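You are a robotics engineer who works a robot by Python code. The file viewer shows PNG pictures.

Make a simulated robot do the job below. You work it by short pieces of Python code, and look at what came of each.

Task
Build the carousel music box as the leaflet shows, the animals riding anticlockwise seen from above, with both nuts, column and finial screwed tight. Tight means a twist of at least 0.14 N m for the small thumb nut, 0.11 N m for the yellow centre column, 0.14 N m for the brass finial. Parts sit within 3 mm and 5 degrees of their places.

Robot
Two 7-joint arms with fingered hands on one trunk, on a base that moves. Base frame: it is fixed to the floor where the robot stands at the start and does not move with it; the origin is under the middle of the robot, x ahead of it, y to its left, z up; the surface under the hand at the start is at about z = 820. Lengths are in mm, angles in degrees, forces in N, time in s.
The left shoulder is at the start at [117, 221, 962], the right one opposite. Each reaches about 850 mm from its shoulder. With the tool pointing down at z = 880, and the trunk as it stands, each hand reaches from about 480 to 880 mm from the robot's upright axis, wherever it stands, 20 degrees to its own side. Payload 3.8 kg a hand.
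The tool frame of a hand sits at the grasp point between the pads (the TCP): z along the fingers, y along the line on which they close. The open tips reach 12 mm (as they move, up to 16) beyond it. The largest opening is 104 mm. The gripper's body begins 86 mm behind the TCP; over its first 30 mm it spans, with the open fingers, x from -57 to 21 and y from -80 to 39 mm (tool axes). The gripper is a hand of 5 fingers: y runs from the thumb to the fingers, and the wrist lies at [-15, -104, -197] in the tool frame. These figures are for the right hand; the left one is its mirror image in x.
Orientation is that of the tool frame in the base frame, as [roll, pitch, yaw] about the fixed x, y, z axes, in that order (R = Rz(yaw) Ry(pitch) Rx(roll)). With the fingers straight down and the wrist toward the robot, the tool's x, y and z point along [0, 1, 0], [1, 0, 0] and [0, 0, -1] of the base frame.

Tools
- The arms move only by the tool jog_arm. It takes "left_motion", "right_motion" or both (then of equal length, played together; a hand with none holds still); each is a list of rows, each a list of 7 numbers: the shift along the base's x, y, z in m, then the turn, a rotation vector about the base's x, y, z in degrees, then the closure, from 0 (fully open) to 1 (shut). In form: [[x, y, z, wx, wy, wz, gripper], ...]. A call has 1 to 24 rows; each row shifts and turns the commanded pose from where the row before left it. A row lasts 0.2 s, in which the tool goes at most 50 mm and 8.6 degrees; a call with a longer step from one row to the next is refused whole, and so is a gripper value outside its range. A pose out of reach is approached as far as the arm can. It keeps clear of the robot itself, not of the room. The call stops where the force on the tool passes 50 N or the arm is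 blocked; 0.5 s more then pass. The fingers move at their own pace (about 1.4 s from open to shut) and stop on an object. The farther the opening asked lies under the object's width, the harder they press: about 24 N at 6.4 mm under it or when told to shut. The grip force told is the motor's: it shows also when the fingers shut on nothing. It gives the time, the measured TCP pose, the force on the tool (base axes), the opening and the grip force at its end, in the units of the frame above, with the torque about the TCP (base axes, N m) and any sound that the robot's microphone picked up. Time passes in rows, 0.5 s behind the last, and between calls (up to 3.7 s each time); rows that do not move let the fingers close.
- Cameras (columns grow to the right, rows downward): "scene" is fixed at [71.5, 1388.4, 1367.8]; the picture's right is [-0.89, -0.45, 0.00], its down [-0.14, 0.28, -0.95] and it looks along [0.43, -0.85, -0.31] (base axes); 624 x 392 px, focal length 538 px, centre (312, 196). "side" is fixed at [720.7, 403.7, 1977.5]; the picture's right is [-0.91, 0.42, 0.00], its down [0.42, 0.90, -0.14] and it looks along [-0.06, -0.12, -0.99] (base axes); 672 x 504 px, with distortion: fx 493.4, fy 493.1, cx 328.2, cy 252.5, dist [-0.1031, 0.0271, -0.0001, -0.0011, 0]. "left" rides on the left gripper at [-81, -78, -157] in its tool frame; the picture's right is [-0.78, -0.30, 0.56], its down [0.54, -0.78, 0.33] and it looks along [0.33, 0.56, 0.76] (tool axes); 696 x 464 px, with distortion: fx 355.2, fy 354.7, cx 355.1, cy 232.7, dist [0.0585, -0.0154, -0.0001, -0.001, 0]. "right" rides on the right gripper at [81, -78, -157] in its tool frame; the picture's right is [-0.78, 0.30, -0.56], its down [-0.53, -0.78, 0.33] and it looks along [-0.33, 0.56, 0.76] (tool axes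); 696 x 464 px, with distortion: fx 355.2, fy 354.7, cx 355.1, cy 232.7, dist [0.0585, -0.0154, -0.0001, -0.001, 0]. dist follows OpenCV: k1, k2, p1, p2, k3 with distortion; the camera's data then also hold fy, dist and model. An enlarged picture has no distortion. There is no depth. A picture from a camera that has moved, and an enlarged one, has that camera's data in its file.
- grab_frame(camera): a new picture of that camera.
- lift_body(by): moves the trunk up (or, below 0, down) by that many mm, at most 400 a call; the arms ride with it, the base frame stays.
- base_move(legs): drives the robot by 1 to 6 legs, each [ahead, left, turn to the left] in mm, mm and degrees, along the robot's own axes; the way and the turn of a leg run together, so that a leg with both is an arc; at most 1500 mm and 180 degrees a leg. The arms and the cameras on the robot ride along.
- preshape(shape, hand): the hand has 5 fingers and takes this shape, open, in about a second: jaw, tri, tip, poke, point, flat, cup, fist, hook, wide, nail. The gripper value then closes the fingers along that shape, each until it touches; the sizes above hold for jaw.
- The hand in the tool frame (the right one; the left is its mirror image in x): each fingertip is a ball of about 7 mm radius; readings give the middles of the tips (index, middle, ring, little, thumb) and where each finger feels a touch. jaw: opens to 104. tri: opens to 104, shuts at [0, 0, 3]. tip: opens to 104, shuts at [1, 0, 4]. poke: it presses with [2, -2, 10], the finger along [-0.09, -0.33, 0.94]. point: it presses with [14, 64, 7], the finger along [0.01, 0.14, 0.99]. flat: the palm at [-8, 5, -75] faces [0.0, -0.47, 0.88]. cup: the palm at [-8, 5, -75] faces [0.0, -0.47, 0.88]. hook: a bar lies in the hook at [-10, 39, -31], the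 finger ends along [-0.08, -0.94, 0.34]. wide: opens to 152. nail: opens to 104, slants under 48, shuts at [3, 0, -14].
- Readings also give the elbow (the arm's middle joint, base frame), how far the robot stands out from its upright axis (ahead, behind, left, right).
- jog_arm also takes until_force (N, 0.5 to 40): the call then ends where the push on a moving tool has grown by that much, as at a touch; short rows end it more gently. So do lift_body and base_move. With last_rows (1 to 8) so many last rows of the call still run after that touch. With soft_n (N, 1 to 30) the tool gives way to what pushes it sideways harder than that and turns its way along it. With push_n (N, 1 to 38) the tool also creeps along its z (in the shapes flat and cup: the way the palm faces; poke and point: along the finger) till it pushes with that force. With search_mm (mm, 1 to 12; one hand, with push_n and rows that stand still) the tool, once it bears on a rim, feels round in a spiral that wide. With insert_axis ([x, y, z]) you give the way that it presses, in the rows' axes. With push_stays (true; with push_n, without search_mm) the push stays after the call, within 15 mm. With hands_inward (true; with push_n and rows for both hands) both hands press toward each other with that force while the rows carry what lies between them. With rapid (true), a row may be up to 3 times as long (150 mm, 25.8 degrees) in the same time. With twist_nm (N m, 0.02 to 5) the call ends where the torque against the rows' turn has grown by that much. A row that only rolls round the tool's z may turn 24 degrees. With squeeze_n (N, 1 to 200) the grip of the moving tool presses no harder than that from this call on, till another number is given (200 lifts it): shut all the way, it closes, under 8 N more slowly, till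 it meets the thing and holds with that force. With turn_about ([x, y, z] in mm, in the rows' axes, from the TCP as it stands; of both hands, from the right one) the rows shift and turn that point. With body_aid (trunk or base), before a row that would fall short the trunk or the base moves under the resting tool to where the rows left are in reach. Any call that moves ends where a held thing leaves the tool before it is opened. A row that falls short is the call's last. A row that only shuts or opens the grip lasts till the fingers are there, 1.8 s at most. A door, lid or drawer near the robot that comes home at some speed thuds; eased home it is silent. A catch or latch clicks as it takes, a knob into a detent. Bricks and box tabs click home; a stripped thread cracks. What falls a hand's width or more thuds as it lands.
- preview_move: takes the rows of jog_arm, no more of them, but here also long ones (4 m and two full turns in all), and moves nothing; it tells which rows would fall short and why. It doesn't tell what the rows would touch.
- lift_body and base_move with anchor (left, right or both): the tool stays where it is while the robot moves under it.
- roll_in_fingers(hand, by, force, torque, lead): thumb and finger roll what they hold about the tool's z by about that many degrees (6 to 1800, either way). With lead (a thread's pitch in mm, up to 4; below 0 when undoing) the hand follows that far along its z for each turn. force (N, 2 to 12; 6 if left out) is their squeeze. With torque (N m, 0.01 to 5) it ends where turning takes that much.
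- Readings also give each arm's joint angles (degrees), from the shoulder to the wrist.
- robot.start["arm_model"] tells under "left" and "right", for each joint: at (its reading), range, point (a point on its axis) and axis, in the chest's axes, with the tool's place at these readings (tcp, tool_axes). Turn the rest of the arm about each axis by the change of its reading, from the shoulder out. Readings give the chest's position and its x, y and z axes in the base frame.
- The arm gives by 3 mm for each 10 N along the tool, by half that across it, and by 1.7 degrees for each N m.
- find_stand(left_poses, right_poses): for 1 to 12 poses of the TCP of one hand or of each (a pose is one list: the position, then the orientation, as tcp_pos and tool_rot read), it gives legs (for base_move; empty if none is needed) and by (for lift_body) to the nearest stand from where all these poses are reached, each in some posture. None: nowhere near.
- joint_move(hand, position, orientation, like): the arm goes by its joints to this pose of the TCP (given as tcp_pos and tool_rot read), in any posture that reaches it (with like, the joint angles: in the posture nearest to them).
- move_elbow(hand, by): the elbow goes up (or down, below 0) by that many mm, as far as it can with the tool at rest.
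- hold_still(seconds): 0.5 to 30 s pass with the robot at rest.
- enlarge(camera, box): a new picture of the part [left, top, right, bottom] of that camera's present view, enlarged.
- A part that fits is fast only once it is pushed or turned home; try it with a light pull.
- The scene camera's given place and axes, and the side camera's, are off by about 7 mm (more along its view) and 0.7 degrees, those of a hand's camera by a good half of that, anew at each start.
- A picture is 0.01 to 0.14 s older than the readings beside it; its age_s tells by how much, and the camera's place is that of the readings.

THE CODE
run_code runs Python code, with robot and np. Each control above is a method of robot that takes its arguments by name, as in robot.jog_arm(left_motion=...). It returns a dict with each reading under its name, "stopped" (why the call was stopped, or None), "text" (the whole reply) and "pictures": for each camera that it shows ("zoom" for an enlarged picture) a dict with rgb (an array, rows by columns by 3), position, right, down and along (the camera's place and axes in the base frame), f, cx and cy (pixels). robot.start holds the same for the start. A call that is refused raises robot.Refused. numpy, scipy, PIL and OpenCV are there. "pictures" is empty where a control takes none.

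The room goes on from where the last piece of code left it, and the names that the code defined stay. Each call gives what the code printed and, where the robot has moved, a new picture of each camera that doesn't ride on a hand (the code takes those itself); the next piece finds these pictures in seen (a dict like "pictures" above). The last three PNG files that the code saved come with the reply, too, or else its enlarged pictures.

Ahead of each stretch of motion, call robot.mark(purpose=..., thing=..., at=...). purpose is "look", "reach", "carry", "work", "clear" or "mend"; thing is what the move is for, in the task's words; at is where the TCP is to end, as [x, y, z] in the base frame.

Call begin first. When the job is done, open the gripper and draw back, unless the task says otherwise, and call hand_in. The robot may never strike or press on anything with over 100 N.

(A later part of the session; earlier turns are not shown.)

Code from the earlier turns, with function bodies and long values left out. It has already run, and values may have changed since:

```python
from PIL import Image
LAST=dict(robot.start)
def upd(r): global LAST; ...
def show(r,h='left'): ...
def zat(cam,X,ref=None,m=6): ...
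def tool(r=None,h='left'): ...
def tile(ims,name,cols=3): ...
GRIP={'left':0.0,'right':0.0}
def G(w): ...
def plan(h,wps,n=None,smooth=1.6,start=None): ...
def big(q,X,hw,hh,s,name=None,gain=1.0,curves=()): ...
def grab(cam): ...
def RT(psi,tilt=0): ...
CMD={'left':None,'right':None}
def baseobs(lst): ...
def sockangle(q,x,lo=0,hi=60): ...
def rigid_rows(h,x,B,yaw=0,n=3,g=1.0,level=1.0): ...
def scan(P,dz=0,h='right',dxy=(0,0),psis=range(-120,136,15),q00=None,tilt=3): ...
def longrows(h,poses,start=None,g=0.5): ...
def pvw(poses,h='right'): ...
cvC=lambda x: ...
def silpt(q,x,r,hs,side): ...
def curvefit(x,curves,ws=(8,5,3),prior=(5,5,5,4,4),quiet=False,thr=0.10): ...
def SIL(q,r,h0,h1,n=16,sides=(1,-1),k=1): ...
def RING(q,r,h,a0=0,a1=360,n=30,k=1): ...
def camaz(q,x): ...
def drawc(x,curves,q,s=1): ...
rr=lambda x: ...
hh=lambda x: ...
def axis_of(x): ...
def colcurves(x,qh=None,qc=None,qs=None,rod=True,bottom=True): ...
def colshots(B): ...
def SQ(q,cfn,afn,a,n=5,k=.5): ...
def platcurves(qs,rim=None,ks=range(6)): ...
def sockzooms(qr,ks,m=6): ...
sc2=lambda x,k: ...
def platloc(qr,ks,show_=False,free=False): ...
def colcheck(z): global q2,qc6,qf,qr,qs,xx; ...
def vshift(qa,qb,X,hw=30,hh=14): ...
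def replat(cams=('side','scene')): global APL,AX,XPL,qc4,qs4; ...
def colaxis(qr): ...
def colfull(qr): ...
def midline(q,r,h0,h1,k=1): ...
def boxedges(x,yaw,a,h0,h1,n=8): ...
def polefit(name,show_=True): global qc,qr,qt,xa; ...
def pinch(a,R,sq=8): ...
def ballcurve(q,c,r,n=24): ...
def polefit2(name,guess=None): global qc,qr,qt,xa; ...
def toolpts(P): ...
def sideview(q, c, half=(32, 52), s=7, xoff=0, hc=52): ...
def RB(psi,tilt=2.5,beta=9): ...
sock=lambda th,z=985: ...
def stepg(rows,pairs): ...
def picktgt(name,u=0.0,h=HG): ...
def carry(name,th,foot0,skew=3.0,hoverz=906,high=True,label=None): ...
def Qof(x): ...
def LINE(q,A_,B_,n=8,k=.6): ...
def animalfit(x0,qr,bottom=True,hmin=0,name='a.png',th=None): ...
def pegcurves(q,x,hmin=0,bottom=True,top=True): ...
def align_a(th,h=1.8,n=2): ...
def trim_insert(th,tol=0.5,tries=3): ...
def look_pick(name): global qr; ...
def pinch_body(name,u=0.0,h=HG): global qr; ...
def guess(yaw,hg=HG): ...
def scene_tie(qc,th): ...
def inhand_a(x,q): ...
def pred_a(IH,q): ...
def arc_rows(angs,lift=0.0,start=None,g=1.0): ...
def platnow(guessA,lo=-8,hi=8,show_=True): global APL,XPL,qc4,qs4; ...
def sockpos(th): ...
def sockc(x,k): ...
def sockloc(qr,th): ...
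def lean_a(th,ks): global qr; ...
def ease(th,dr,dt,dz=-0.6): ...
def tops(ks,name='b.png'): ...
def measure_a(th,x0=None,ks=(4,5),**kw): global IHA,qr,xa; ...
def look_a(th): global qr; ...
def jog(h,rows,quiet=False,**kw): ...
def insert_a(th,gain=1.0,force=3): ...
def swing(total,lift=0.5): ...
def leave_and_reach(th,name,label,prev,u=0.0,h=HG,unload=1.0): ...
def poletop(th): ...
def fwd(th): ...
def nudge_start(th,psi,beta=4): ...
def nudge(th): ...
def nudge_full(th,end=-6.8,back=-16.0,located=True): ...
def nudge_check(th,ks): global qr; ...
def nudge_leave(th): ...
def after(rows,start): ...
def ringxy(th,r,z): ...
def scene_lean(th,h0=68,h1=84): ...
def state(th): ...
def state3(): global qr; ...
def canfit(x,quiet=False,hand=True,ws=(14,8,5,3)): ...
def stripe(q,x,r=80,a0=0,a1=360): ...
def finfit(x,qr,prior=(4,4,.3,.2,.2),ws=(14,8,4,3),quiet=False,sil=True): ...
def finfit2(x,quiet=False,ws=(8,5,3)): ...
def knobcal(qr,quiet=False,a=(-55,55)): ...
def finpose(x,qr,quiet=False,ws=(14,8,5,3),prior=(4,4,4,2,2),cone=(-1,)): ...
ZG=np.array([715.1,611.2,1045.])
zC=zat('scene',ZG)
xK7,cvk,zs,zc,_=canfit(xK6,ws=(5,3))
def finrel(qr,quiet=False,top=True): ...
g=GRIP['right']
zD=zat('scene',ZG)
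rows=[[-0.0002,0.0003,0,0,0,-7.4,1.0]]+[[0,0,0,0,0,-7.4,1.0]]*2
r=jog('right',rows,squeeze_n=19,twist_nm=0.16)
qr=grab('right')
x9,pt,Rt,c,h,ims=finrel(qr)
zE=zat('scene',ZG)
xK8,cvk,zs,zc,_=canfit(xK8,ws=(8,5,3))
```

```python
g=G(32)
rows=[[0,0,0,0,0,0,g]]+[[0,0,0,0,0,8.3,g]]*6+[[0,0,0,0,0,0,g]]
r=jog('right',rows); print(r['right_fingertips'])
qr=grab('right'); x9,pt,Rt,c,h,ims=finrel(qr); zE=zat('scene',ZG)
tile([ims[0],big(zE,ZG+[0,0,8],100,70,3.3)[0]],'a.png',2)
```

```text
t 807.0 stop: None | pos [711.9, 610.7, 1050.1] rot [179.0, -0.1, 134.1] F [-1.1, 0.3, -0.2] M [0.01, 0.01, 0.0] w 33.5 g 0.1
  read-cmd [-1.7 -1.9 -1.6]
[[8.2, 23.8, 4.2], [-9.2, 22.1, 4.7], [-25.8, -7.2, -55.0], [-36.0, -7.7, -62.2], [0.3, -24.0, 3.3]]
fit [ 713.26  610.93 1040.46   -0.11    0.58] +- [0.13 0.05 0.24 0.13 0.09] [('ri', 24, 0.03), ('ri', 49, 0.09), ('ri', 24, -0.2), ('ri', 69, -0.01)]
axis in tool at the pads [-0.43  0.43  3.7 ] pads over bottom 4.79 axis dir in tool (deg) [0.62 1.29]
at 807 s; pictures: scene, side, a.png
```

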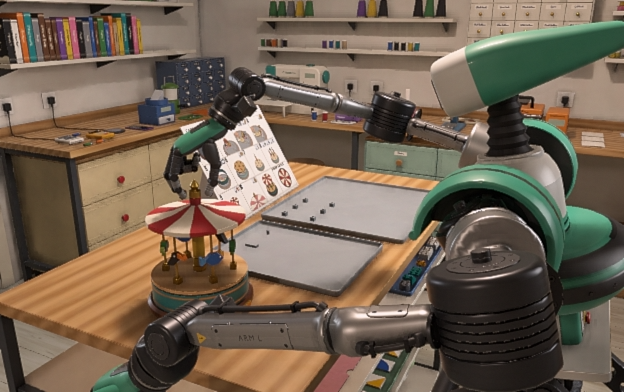

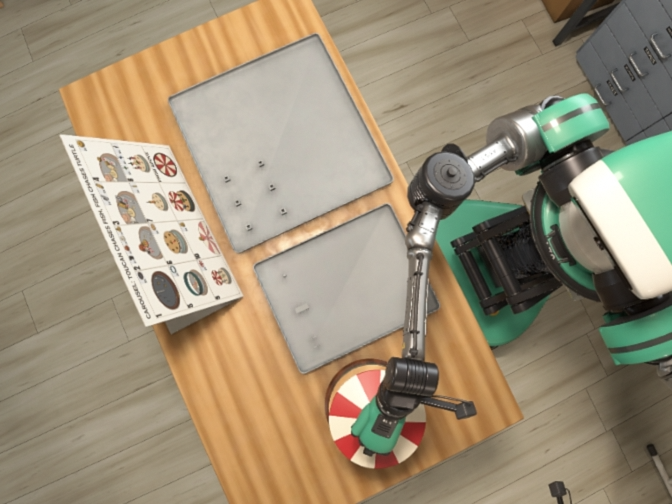

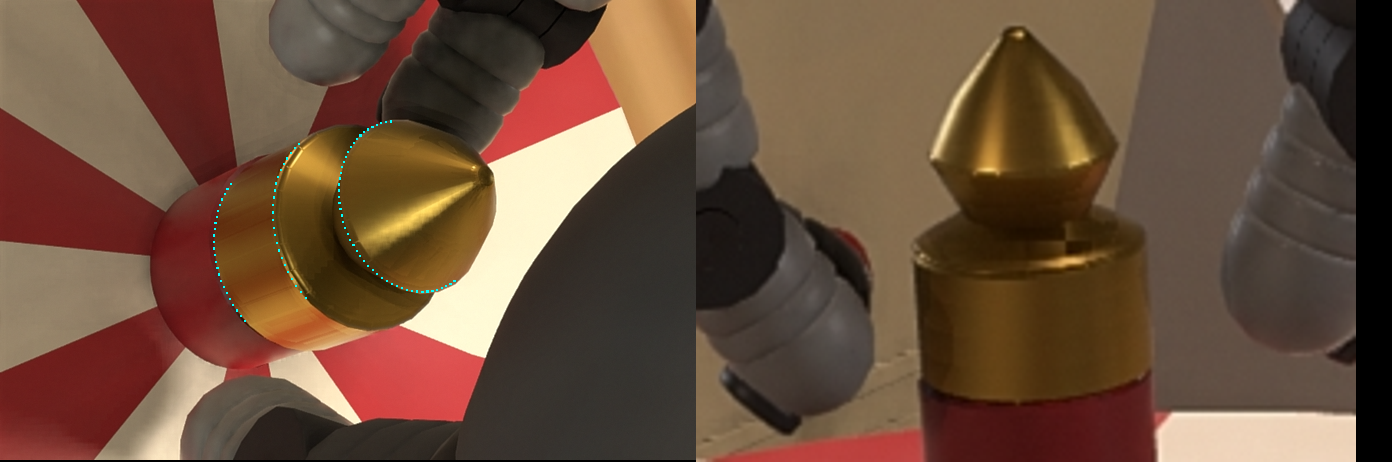

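```python
g=GRIP['right']
rows=[[-0.0007,0.0009,0.0012,0,0,0,g],[0,0,0,0,0,0,1.0]]+[[0,0,0,0,0,0,1.0]]*3+[[-0.00004,0.0001,0,0,0,-8.0,1.0]]*5
r=jog('right',rows,squeeze_n=19,twist_nm=0.18); print(r['right_fingertips'])
qr=grab('right'); x9,pt,Rt,c,h,ims=finrel(qr); zD=zat('scene',ZG)
xK8,cvk,zs,zc,_=canfit(xK8,ws=(8,5,3)); print(stripe(zs,xK8)[:4])
print(r['text'])
tile([ims[0],big(zD,ZG+[0,0,8],100,70,3.3)[0]],'a.png',2)
```

```text
t 810.3 stop: None | pos [712.3, 613.1, 1051.2] rot [178.8, -0.1, 93.8] F [0.9, 3.8, 0.5] M [0.06, -0.04, 0.18] w 10.3 g 18.9
  > right_touch: [[5.8, 8.0, 4.3], [-6.5, 12.3, 5.3], -, -, [-3.1, -9.9, 3.0]]
  read-cmd [-0.4 -0.9 -1.7]
[[8.7, 9.8, 3.5], [-6.6, 16.3, 5.0], [-24.4, -5.0, -66.3], [-36.9, -5.9, -70.4], [-4.6, -14.9, 2.8]]
fit [ 714.94  612.   1039.35    0.02   -0.05] +- [0.1  0.07 0.21 0.07 0.13] [('ri', 24, 0.01), ('ri', 50, 0.04), ('ri', 24, 0.04), ('ri', 70, 0.01)]
axis in tool at the pads [-3.13  1.34  3.73] pads over bottom 7.78 axis dir in tool (deg) [0.06 1.38]
fit [715.11 611.11 995.12   0.07  -0.22] +- [0.04 0.03 0.05 0.03 0.04] [('sc', 50, 0.01), ('sc', 47, 0.03), ('sc', 14, 0.04), ('sc', 14, 0.01), ('si', 89, 0.01)]
[(np.float64(0.6), 'R'), (np.float64(30.4), 'W'), (np.float64(60.6), 'R'), (np.float64(90.1), 'W')]
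time: 810.3
left_tcp_pos: [540.8, 967.0, 840.4]
left_tool_rot: [-180.0, 0.1, 89.8]
left_ft_force: [-0.1, 0.8, 0.5]
left_moment: [-0.01, 0.03, 0.02]
left_width: 29.5
left_grasp_force: 0.1
left_shape: tri
left_fingertips: [[-7.5, 21.3, 4.4], [8.7, 21.2, 4.0], [24.7, -6.8, -54.8], [36.3, -7.8, -62.1], [1.2, -22.8, 2.7]]
left_joint angles: [66.2, 110.6, -69.5, 111.3, 94.4, -35.4, 3.4]
left_elbow: [119.1, 965.4, 1130.6]
right_tcp_pos: [712.3, 613.1, 1051.2]
right_tool_rot: [178.8, -0.1, 93.8]
right_ft_force: [0.9, 3.8, 0.5]
right_moment: [0.06, -0.04, 0.18]
right_width: 10.3
right_grasp_force: 18.9
right_shape: tri
right_fingertips: [[8.7, 9.8, 3.5], [-6.6, 16.3, 5.0], [-24.4, -5.0, -66.3], [-36.9, -5.9, -70.4], [-4.6, -14.9, 2.8]]
right_touch: [[5.8, 8.0, 4.3], [-6.5, 12.3, 5.3], -, -, [-3.1, -9.9, 3.0]]
right_joint angles: [125.5, -9.2, -92.5, 53.2, 78.8, -78.6, 60.4]
right_elbow: [436.3, 316.8, 1187.5]
right joints allow a turn about the tool's z of: [20.0, -70.0]
trunk travel left (down, up): [-168.0, 288.0]
robot x, y, heading: [98.9, 460.8, -0.2]
stands out: [666.0, 364.0, 571.0, 310.0]
chest position: [135.0, 461.7, 1088.3]
chest axes: [[0.9752, -0.0057, -0.2213], [0.0057, 1.0, -0.0009], [0.2213, -0.0004, 0.9752]]
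at 810 s; pictures: scene, side, a.png
```

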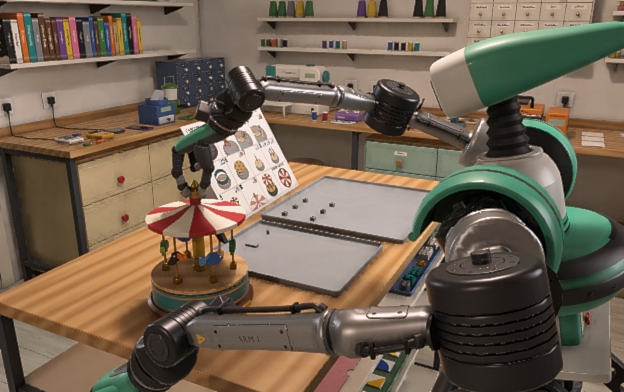

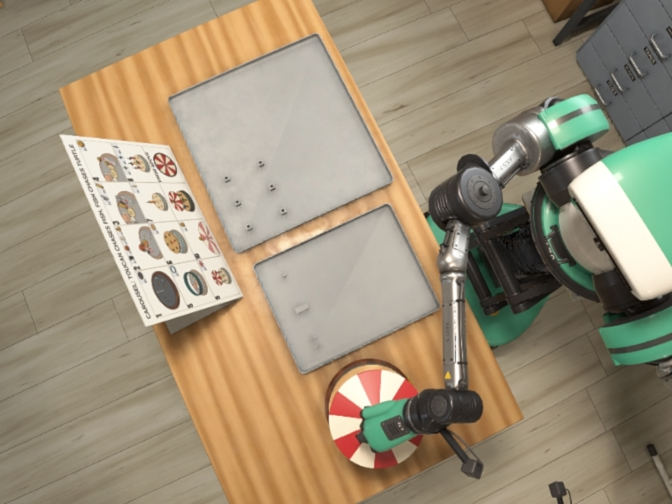

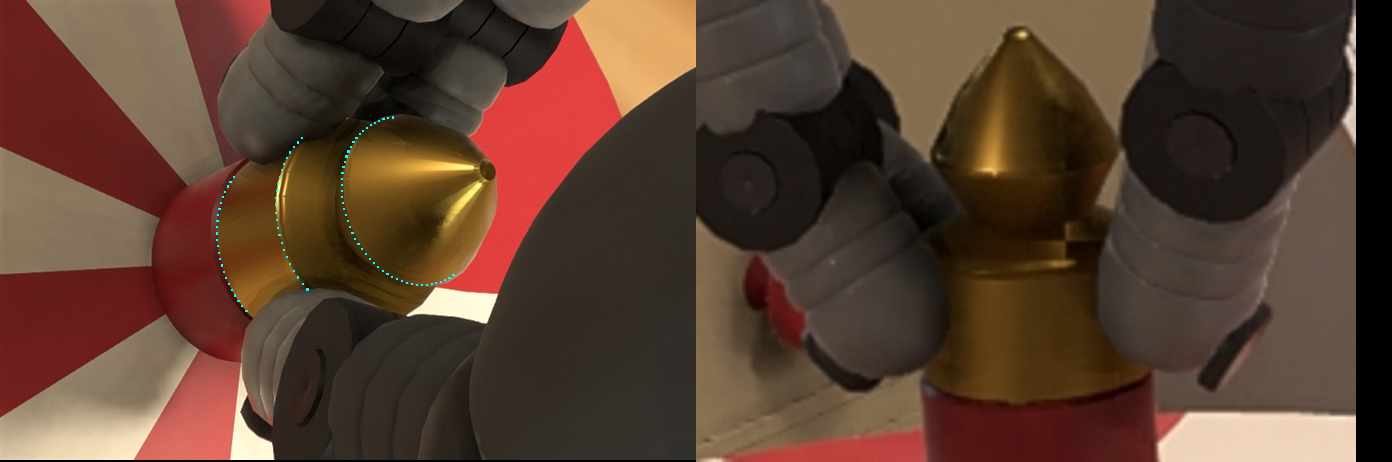

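```python
o=robot.grab_frame(camera='right'); print([k for k in o.keys()]); print(o['text'][:1500])
```

```text
['stopped', 'text', 'taken', 'pictures']
taken
at 810 s; pictures: none, as the robot has not moved
```

```python
r=upd(robot.hold_still(seconds=0.5)); show(r,'right'); print([l for l in r['text'].split('\n') if l.startswith('right') and ('mean' in l or 'tips' in l or 'touch' in l or 'moment' in l)])
```

```text
t 810.8 stop: None | pos [712.3, 613.0, 1051.2] rot [178.8, 0.0, 93.9] F [0.8, 2.9, -0.7] M [-0.05, 0.0, 0.16] w 11.0 g 19.1
['right_mean force: [0.77, 3.39, -0.39]', 'right_moment: [-0.05, 0.0, 0.16]', 'right_fingertips: [[9.5, 10.5, 3.9], [-6.6, 16.3, 5.0], [-24.4, -5.0, -66.3], [-36.9, -5.9, -70.4], [-2.7, -14.3, 2.3]]', 'right_touch: [[3.9, 7.5, 2.5], [-5.6, 11.6, 4.7], -, -, [-3.3, -10.7, 2.7]]']
at 811 s; pictures: scene, side
```

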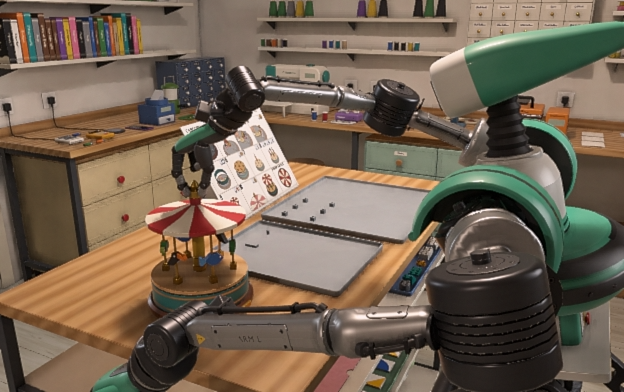

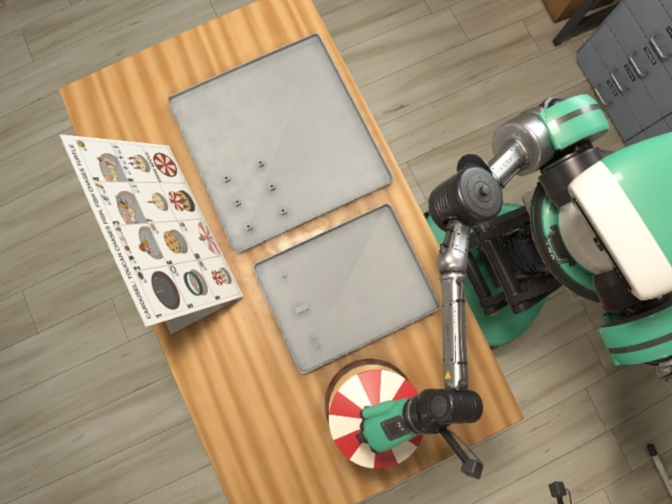

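```python
rows=[[0,0,0,0,0,-4.5,1.0],[0,0,0,0,0,-4.5,1.0]]
r=jog('right',rows,squeeze_n=22,twist_nm=0.05); print(r['right_fingertips'])
qr=grab('right'); x9,pt,Rt,c,h,ims=finrel(qr); zD=zat('scene',ZG)
xK8,cvk,zs,zc,_=canfit(xK8,ws=(8,5,3)); print(stripe(zs,xK8)[:4])
tile([ims[0],big(zD,ZG+[0,0,8],100,70,3.3)[0]],'a.png',2)
```

```text
t 811.7 stop: None | pos [714.2, 613.4, 1052.5] rot [178.7, -0.2, 84.6] F [6.8, 4.9, 1.9] M [0.0, -0.02, 0.02] w 6.4 g 22.3
  > right_touch: [-, [-9.0, 1.9, 1.3], -, -, -]
  read-cmd [ 1.5 -0.6 -0.4]
[[7.8, 9.5, 4.4], [-9.9, 7.0, 2.4], [-24.4, -5.0, -66.3], [-36.9, -5.9, -70.4], [9.7, 2.0, -1.9]]
fit [ 709.52  612.93 1047.53   -0.14    4.96] +- [0.14 0.13 0.37 0.13 0.21] [('ri', 11, 0.05), ('ri', 18, 0.04), ('ri', 10, -0.15), ('ri', 70, -0.0)]
axis in tool at the pads [-1.34 -6.52  3.5 ] pads over bottom 2.15 axis dir in tool (deg) [5.   0.72]
fit [713.31 610.73 996.37  -0.41   0.55] +- [0.1  0.08 0.14 0.12 0.09] [('sc', 16, -0.17), ('sc', 14, 0.28), ('sc', 6, 0.16), ('sc', 6, 0.11), ('si', 33, 0.07)]
[(np.float64(0.4), 'R'), (np.float64(31.9), 'W'), (np.float64(63.9), 'R'), (np.float64(94.1), 'W')]
at 812 s; pictures: scene, side, a.png
```

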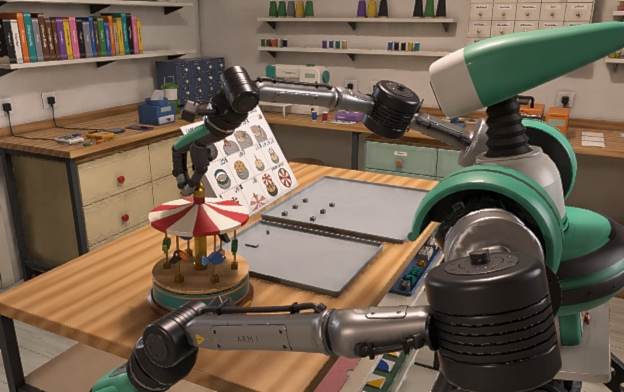

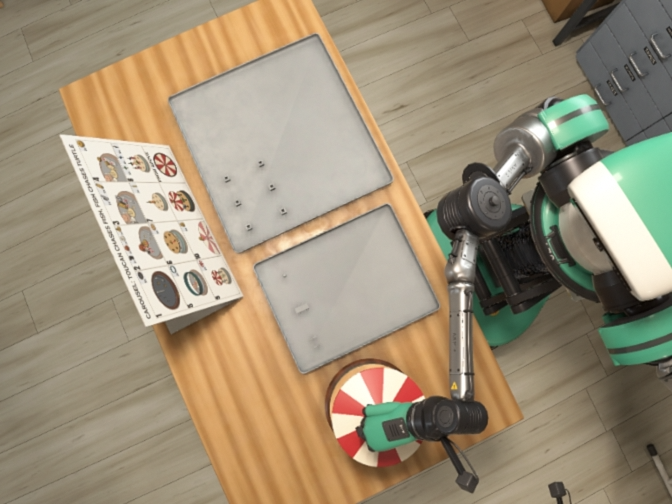

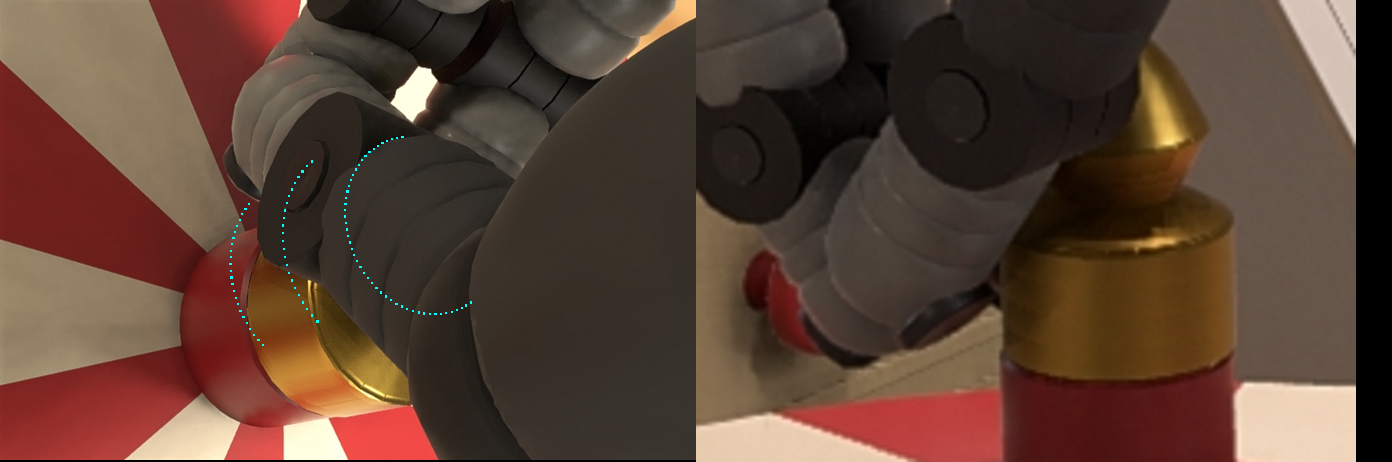

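```python
xK9,cvk,zs,zc,_=canfit(np.array([709,608,997.5,-1.5,-1.0]),ws=(18,12,8,5,3)); print(stripe(zs,xK9)[:4])
zb=zat('scene',np.array([715,611,915.]),m=3.2); zh=zat('scene',ZG+[0,0,15],m=6)
qr=grab('right')
tile([drawc(xK9,cvk,zc),drawc(xK9,cvk,zs),Image.fromarray(zb['rgb']),Image.fromarray(zh['rgb']),Image.fromarray(qr['rgb'])],'a.png',2)
print(LAST['right_touch'],LAST['right_fingertips'])
```

```text
fit [708.62 609.44 997.99  -2.13  -0.75] +- [0.04 0.03 0.05 0.03 0.04] [('sc', 49, -0.02), ('sc', 46, 0.01), ('sc', 13, 0.03), ('sc', 14, -0.09), ('si', 89, 0.01)]
[(np.float64(0.9), 'R'), (np.float64(30.6), 'W'), (np.float64(60.9), 'R'), (np.float64(90.4), 'W')]
[None, [-9.0, 1.9, 1.3], None, None, None] [[7.8, 9.5, 4.4], [-9.9, 7.0, 2.4], [-24.4, -5.0, -66.3], [-36.9, -5.9, -70.4], [9.7, 2.0, -1.9]]
at 812 s; pictures: a.png
```

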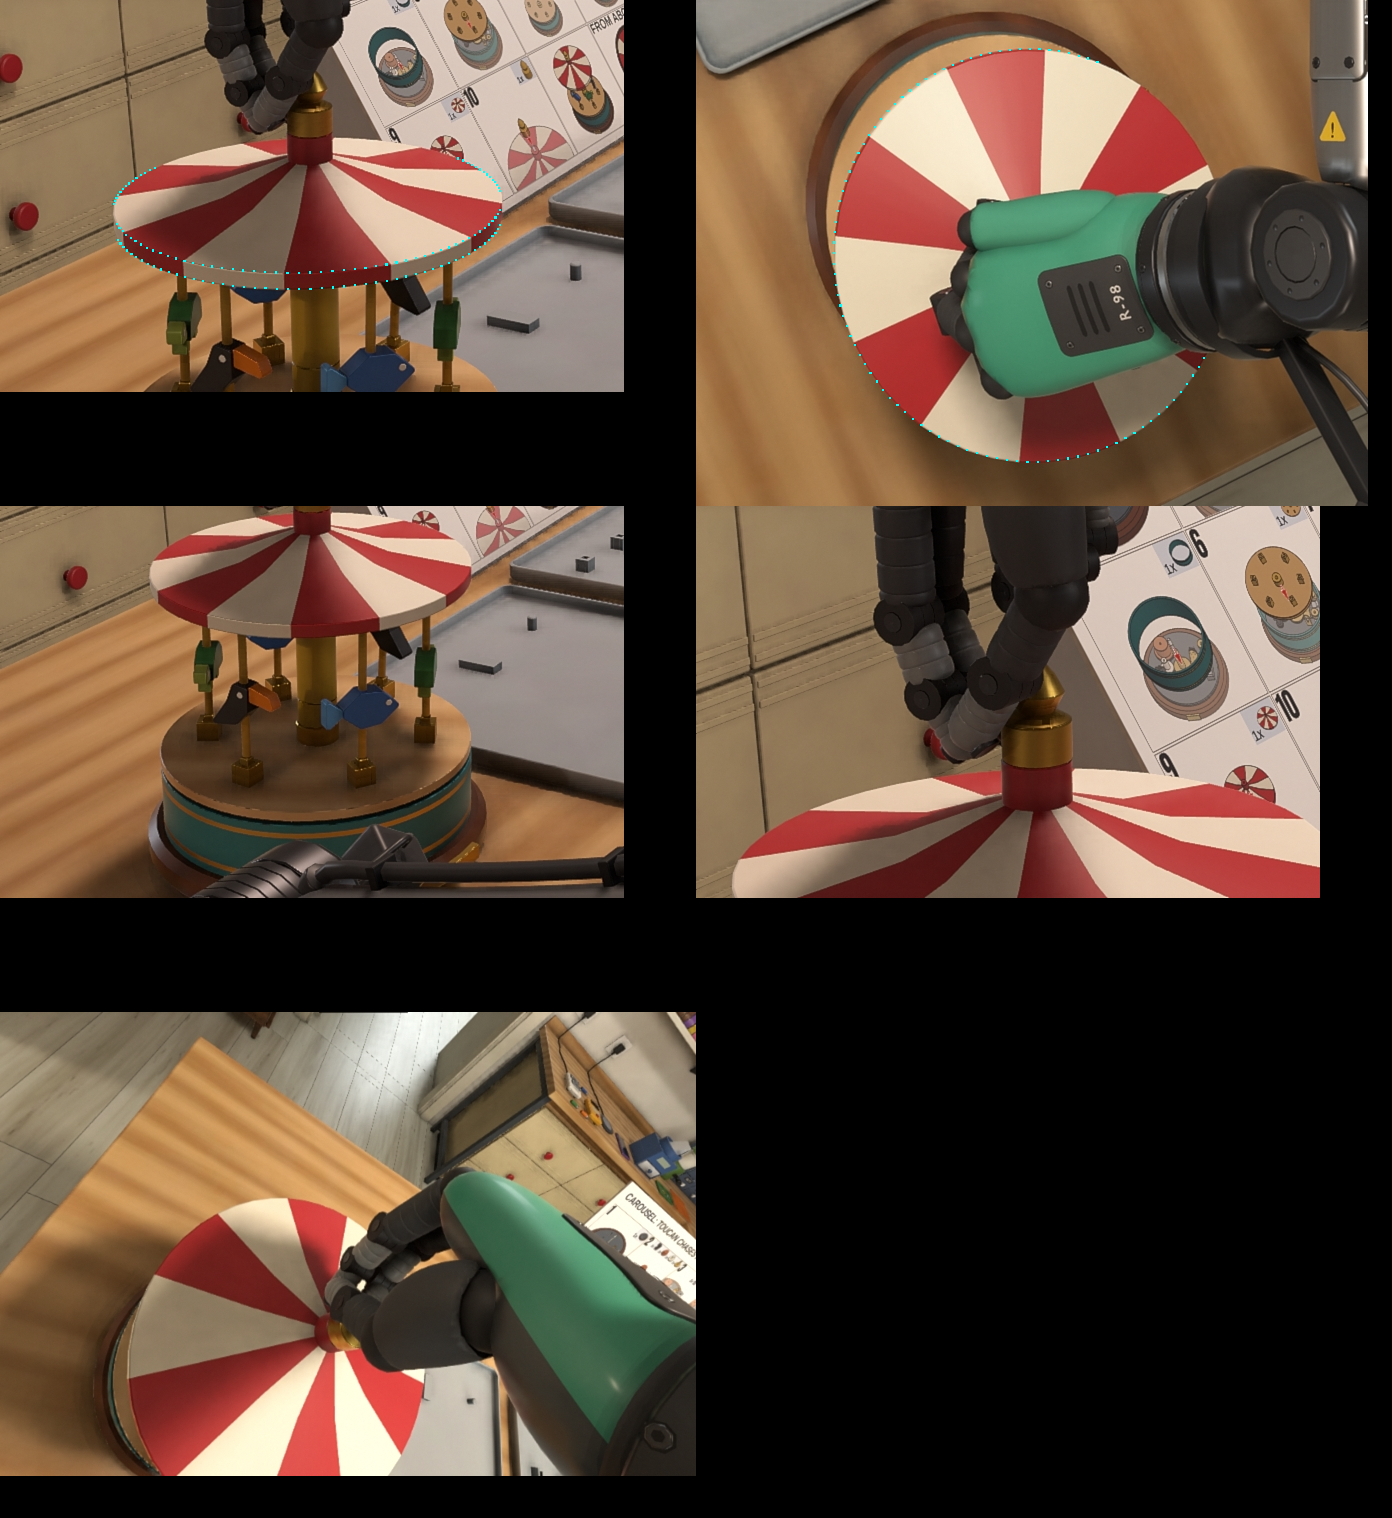

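```python
p=tool(h='right')[0]
robot.mark(purpose='mend',thing='carousel',at=(p+[10,5,-2.5]).tolist())
d=np.array([9.0,4.0,-2.5]); f=np.array([.5,1,1.2,1.2,1.2,1.2,1,1,.8,.8,.6,.5]); f/=f.sum()
rows=[[*(d*k/1000).tolist(),0,0,0,1.0] for k in f]
r=jog('right',rows); print(r['right_fingertips'])
xK10,cvk,zs,zc,_=canfit(np.array([714,611,995.6,-0.3,-0.3]),ws=(18,12,8,5,3)); print(stripe(zs,xK10)[:4])
zh=zat('scene',ZG+[0,0,15],m=6); qr=grab('right'); z2=zat('right',ZG,ref=qr,m=4)
tile([drawc(xK10,cvk,zc),drawc(xK10,cvk,zs),big(zh,ZG+[0,0,15],110,80,3)[0],Image.fromarray(z2['rgb'])],'a.png',2)
```

```text
!! off the commanded pose by [ 2.3 -4.4 -1. ] 0.7
t 814.5 stop: None | pos [724.0, 613.6, 1049.4] rot [178.8, 0.0, 84.3] F [6.9, 1.5, 1.4] M [-0.05, -0.02, 0.08] w 0.8 g 21.5
  > right_touch: [-, [-8.4, -1.4, 0.9], -, -, [0.4, -9.9, -17.0]]
  read-cmd [0. 0. 0.]
[[10.2, 9.7, 4.0], [-7.9, 3.6, 1.9], [-24.4, -5.0, -66.3], [-36.9, -5.9, -70.4], [8.7, 3.3, -1.1]]
fit [713.65 611.2  995.52  -0.46  -0.18] +- [0.04 0.04 0.05 0.03 0.04] [('sc', 50, 0.0), ('sc', 48, 0.02), ('sc', 14, 0.04), ('sc', 14, -0.09), ('si', 90, 0.0)]
[(np.float64(0.9), 'R'), (np.float64(30.6), 'W'), (np.float64(60.9), 'R'), (np.float64(90.6), 'W')]
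at 815 s; pictures: scene, side, a.png
```

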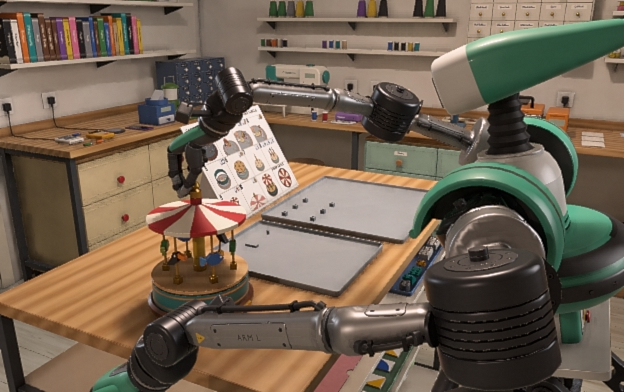

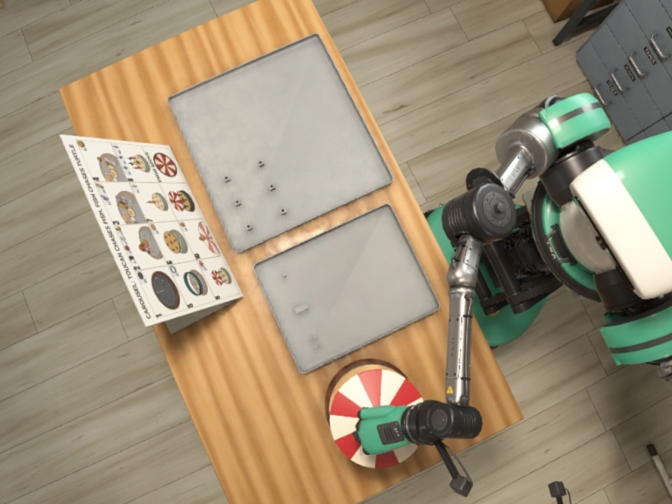

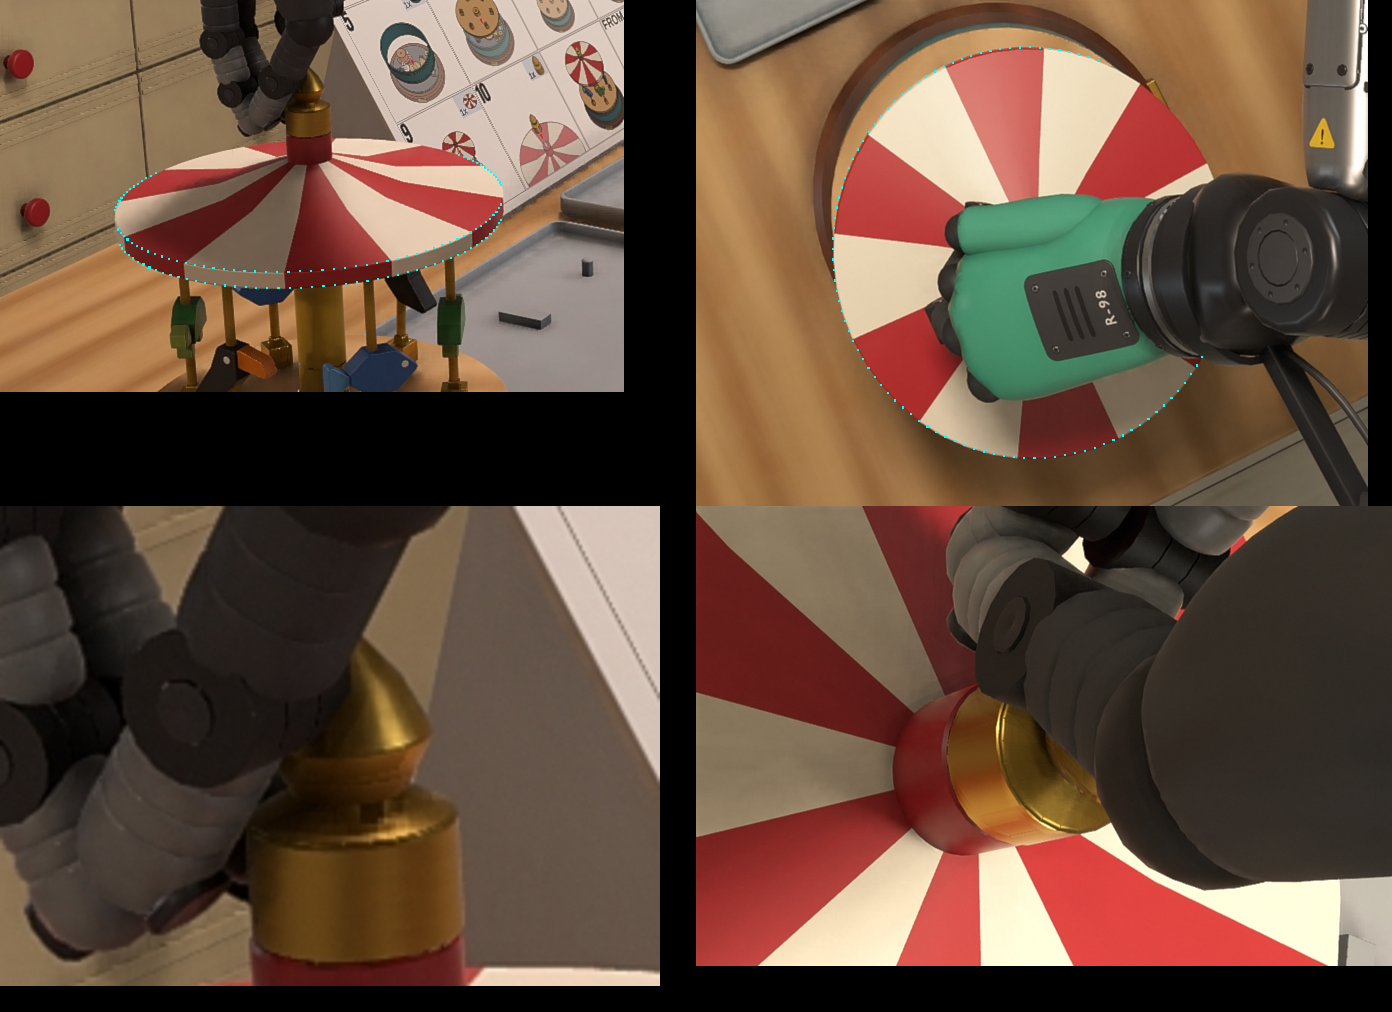

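```python
print(LAST['right_joint angles'], robot.start['arm_model']['right']['range'])
print([l for l in r['text'].split('\n') if 'short' in l or 'reach' in l])
rowsA=[[0.0008,0.0002,0,0,0,0,1.0]]*7
print(robot.preview_move(right_motion=rowsA)['text'])
rowsB=[[0.0008,0.0003,0,0,0,0.4,1.0]]*7
print(robot.preview_move(right_motion=rowsB)['text'])
rowsC=rowsB+[[0.0005,0.001,0.005,0,0,1.5,1.0]]*8
print(robot.preview_move(right_motion=rowsC)['text'])
```

```text
[125.0, -16.1, -94.8, 42.5, 78.2, -81.6, 64.7] [[-66.0, 170.0], [-23.0, 147.0], [-147.0, 147.0], [2.0, 144.0], [-164.0, 164.0], [-115.0, 115.0], [-172.0, 172.0]]
[]
every row is in reach
right fingertips at the last pose, as now bent (base frame): [[737.0, 626.0, 1045.0], [730.0, 609.0, 1048.0], [718.0, 593.0, 1116.0], [716.0, 581.0, 1121.0], [730.0, 625.0, 1051.0]]
every row is in reach
right fingertips at the last pose, as now bent (base frame): [[737.0, 627.0, 1045.0], [730.0, 610.0, 1048.0], [719.0, 593.0, 1116.0], [717.0, 581.0, 1121.0], [730.0, 626.0, 1051.0]]
every row is in reach
right fingertips at the last pose, as now bent (base frame): [[739.0, 637.0, 1085.0], [736.0, 619.0, 1088.0], [728.0, 600.0, 1156.0], [729.0, 588.0, 1161.0], [732.0, 634.0, 1091.0]]
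at 815 s; pictures: scene, side
```

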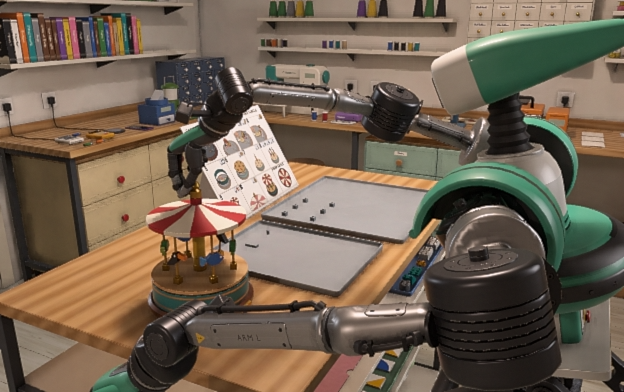

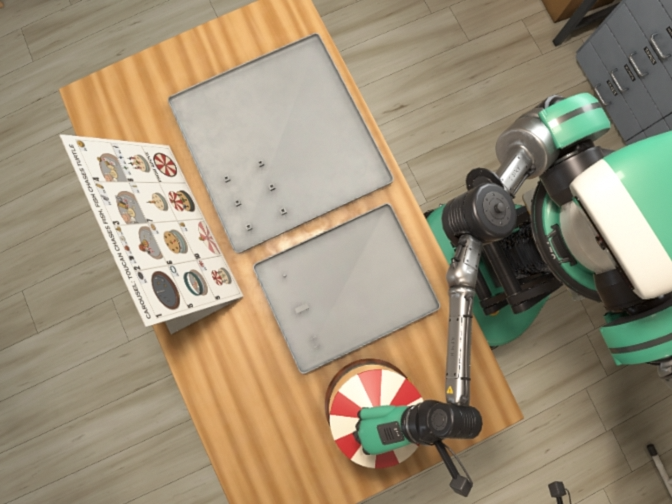

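```python
rows=[[0.0008,0.0005,0.0001,0,0,0,1.0]]*8
r=jog('right',rows); print(r['right_fingertips'],r['right_touch'] if 'right_touch' in r else None)
xK10,cvk,zs,zc,_=canfit(np.array([715,611.2,995.2,0,-0.1]),ws=(12,8,5,3)); print(stripe(zs,xK10)[:4])
zh=zat('scene',ZG+[0,0,15],m=6); qr=grab('right'); z2=zat('right',ZG,ref=qr,m=4)
tile([big(zh,ZG+[0,0,15],110,80,3)[0],Image.fromarray(z2['rgb'])],'a.png',2)
```

```text
t 816.5 stop: None | pos [730.6, 618.4, 1049.8] rot [178.7, 0.1, 84.3] F [4.5, -1.9, -1.7] M [0.01, -0.02, 0.04] w 0.1 g 22.3
  read-cmd [ 0.2  0.8 -0.4]
[[11.5, 8.0, 5.1], [-7.8, 0.7, 1.6], [-24.4, -5.0, -66.3], [-36.9, -5.9, -70.4], [3.6, 4.8, -2.1]] None
fit [714.85 611.34 995.07  -0.02  -0.07] +- [0.04 0.04 0.06 0.03 0.04] [('sc', 49, 0.0), ('sc', 47, 0.03), ('sc', 13, 0.03), ('sc', 14, -0.1), ('si', 87, 0.0)]
[(np.float64(1.1), 'R'), (np.float64(30.9), 'W'), (np.float64(61.1), 'R'), (np.float64(90.6), 'W')]
at 817 s; pictures: scene, side, a.png
```

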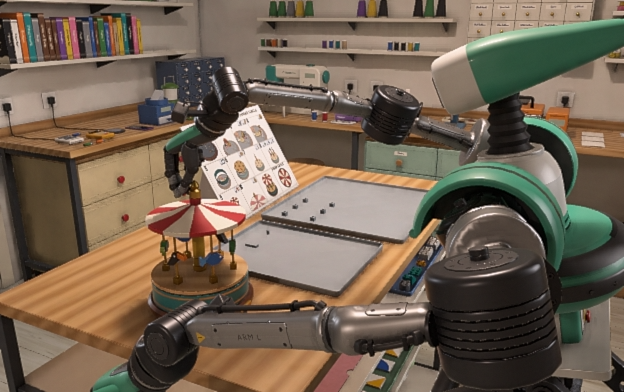

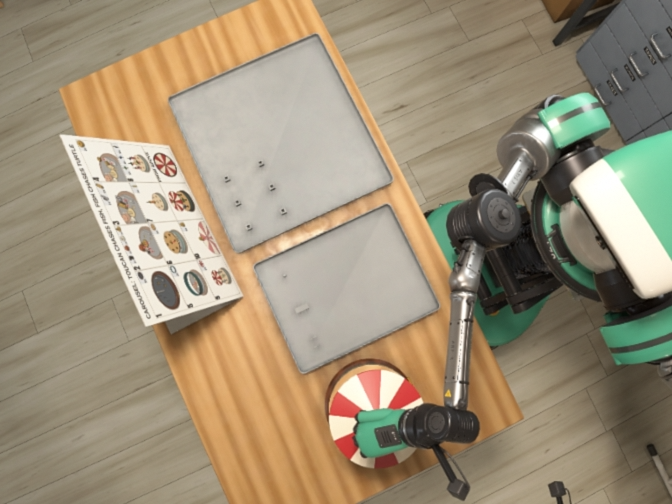

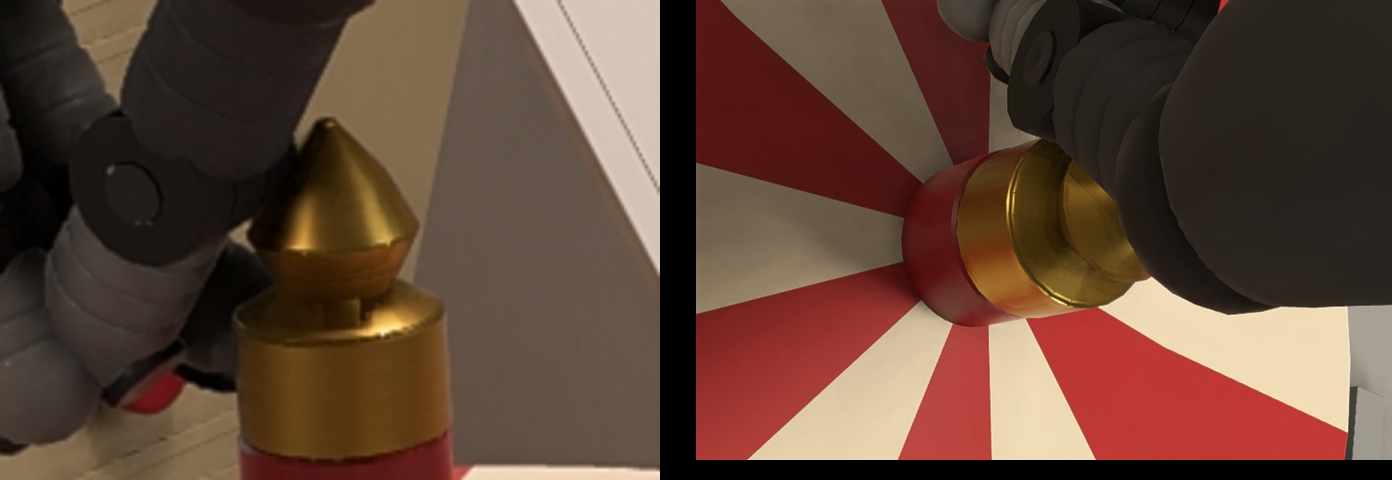

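```python
p0,R0=CMD['right']
rows=plan('right',[dict(d=[6,2,0.5],v=2.2),dict(d=[4,3,40],v=11,R=RT(12,1.3))],start=(p0,R0),smooth=1.2)
for w in rows: w[6]=1.0
print(len(rows))
r=jog('right',rows); print(r['right_fingertips'])
xK10,cvk,zs,zc,_=canfit(np.array([715,611.2,995.2,0,-0.1]),ws=(12,8,5,3)); print(stripe(zs,xK10)[:4])
zh=zat('scene',ZG+[0,0,15],m=6); zb=zat('scene',np.array([715,611,925.]),m=5.5)
tile([big(zh,ZG+[0,0,15],110,80,3)[0],Image.fromarray(zb['rgb']).resize((1248,784),Image.BICUBIC)],'a.png',1)
```

```text
8
t 817.2 stop: stopped in row 2 (right hand): the held thing left the tool; the commanded pose is now the measured one | pos [731.4, 617.9, 1051.4] rot [178.7, 0.1, 84.0] F [3.6, -0.6, -1.6] M [-0.01, 0.0, 0.0] w 0.1 g 22.0
  read-cmd [0. 0. 0.]
[[11.5, 8.0, 5.1], [-7.9, -1.5, 0.6], [-24.4, -5.0, -66.3], [-36.9, -5.9, -70.4], [3.9, 5.3, -1.2]]
fit [714.81 611.27 995.12  -0.07  -0.11] +- [0.04 0.03 0.06 0.03 0.05] [('sc', 50, 0.0), ('sc', 50, 0.03), ('sc', 13, 0.01), ('sc', 14, -0.11), ('si', 86, 0.01)]
[(np.float64(1.1), 'R'), (np.float64(30.9), 'W'), (np.float64(61.1), 'R'), (np.float64(90.6), 'W')]
at 817 s; pictures: scene, side, a.png
```

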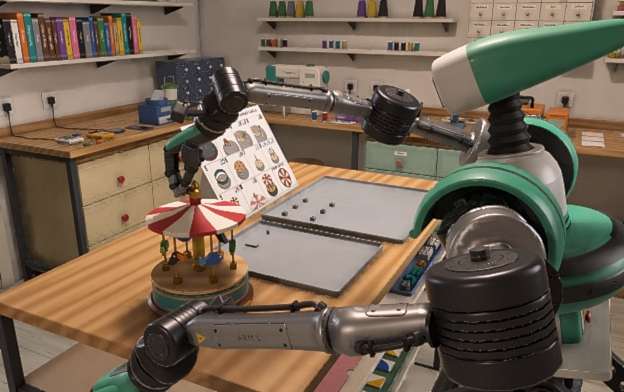

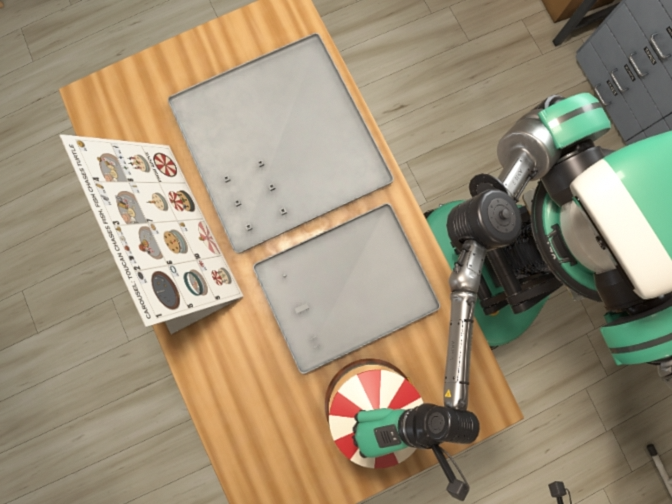

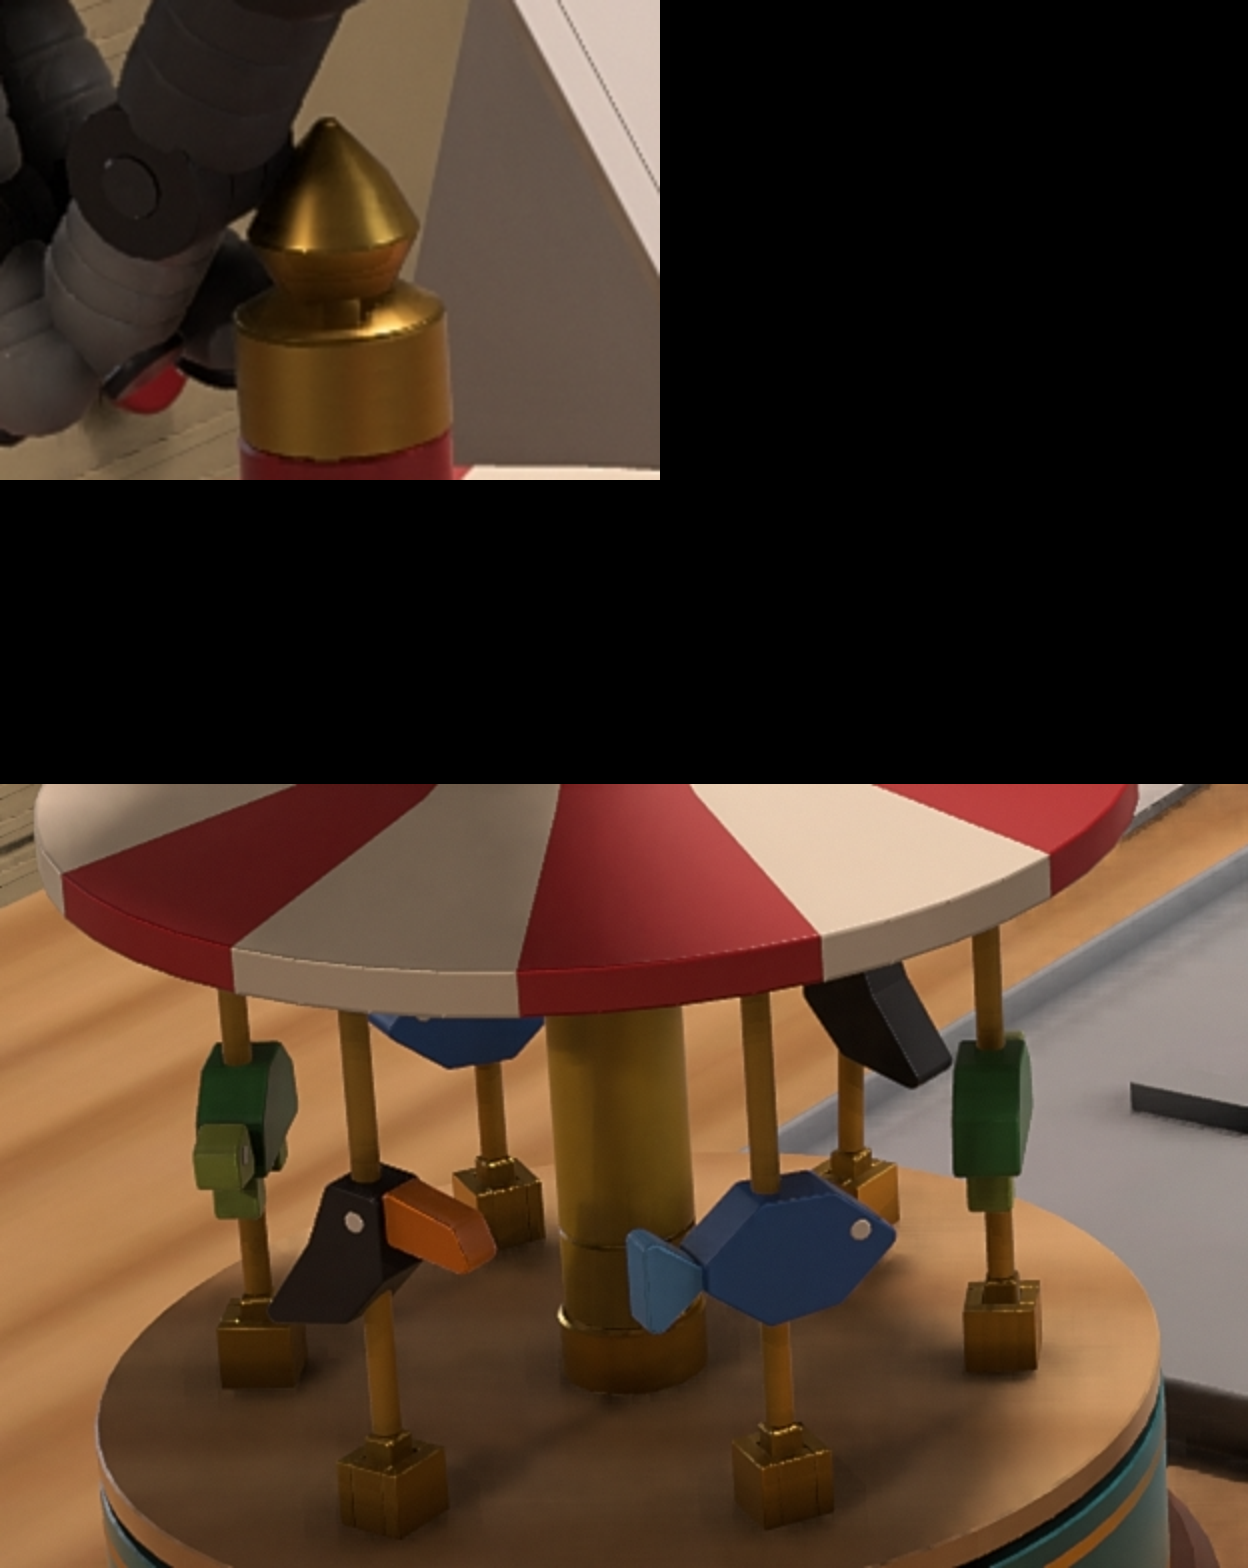

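```python
p0,R0=CMD['right']
rows=plan('right',[dict(d=[9,2,1],v=3.0),dict(d=[3,3,40],v=11,R=RT(12,1.3))],start=(p0,R0),smooth=1.2)
for w in rows: w[6]=1.0
r=jog('right',rows); print(r['right_fingertips'])
xK10,cvk,zs,zc,_=canfit(np.array([715,611.2,995.2,0,-0.1]),ws=(12,8,5,3)); print(stripe(zs,xK10)[:4])
zh=zat('scene',ZG+[0,0,15],m=6); zb=zat('scene',np.array([715,611,925.]),m=5.5)
tile([big(zh,ZG+[0,0,25],110,90,3)[0],Image.fromarray(zb['rgb'])],'a.png',2)
```

```text
t 819.1 stop: None | pos [740.4, 622.5, 1093.5] rot [178.7, 0.1, 102.3] F [0.3, 1.0, -0.5] M [0.0, -0.01, -0.01] w 0.1 g 22.6
  read-cmd [-3.  -0.4  1.1]
[[11.6, 7.6, 3.4], [-9.6, -3.5, -0.7], [-24.4, -5.0, -66.3], [-36.9, -5.9, -70.4], [3.6, 4.7, -1.6]]
fit [714.88 611.22 995.12   0.04  -0.1 ] +- [0.04 0.04 0.05 0.03 0.04] [('sc', 50, -0.11), ('sc', 50, 0.03), ('sc', 13, 0.02), ('sc', 14, 0.03), ('si', 71, 0.0)]
[(np.float64(1.1), 'R'), (np.float64(17.4), 'W'), (np.float64(183.1), 'R'), (np.float64(210.6), 'W')]
at 819 s; pictures: scene, side, a.png
```

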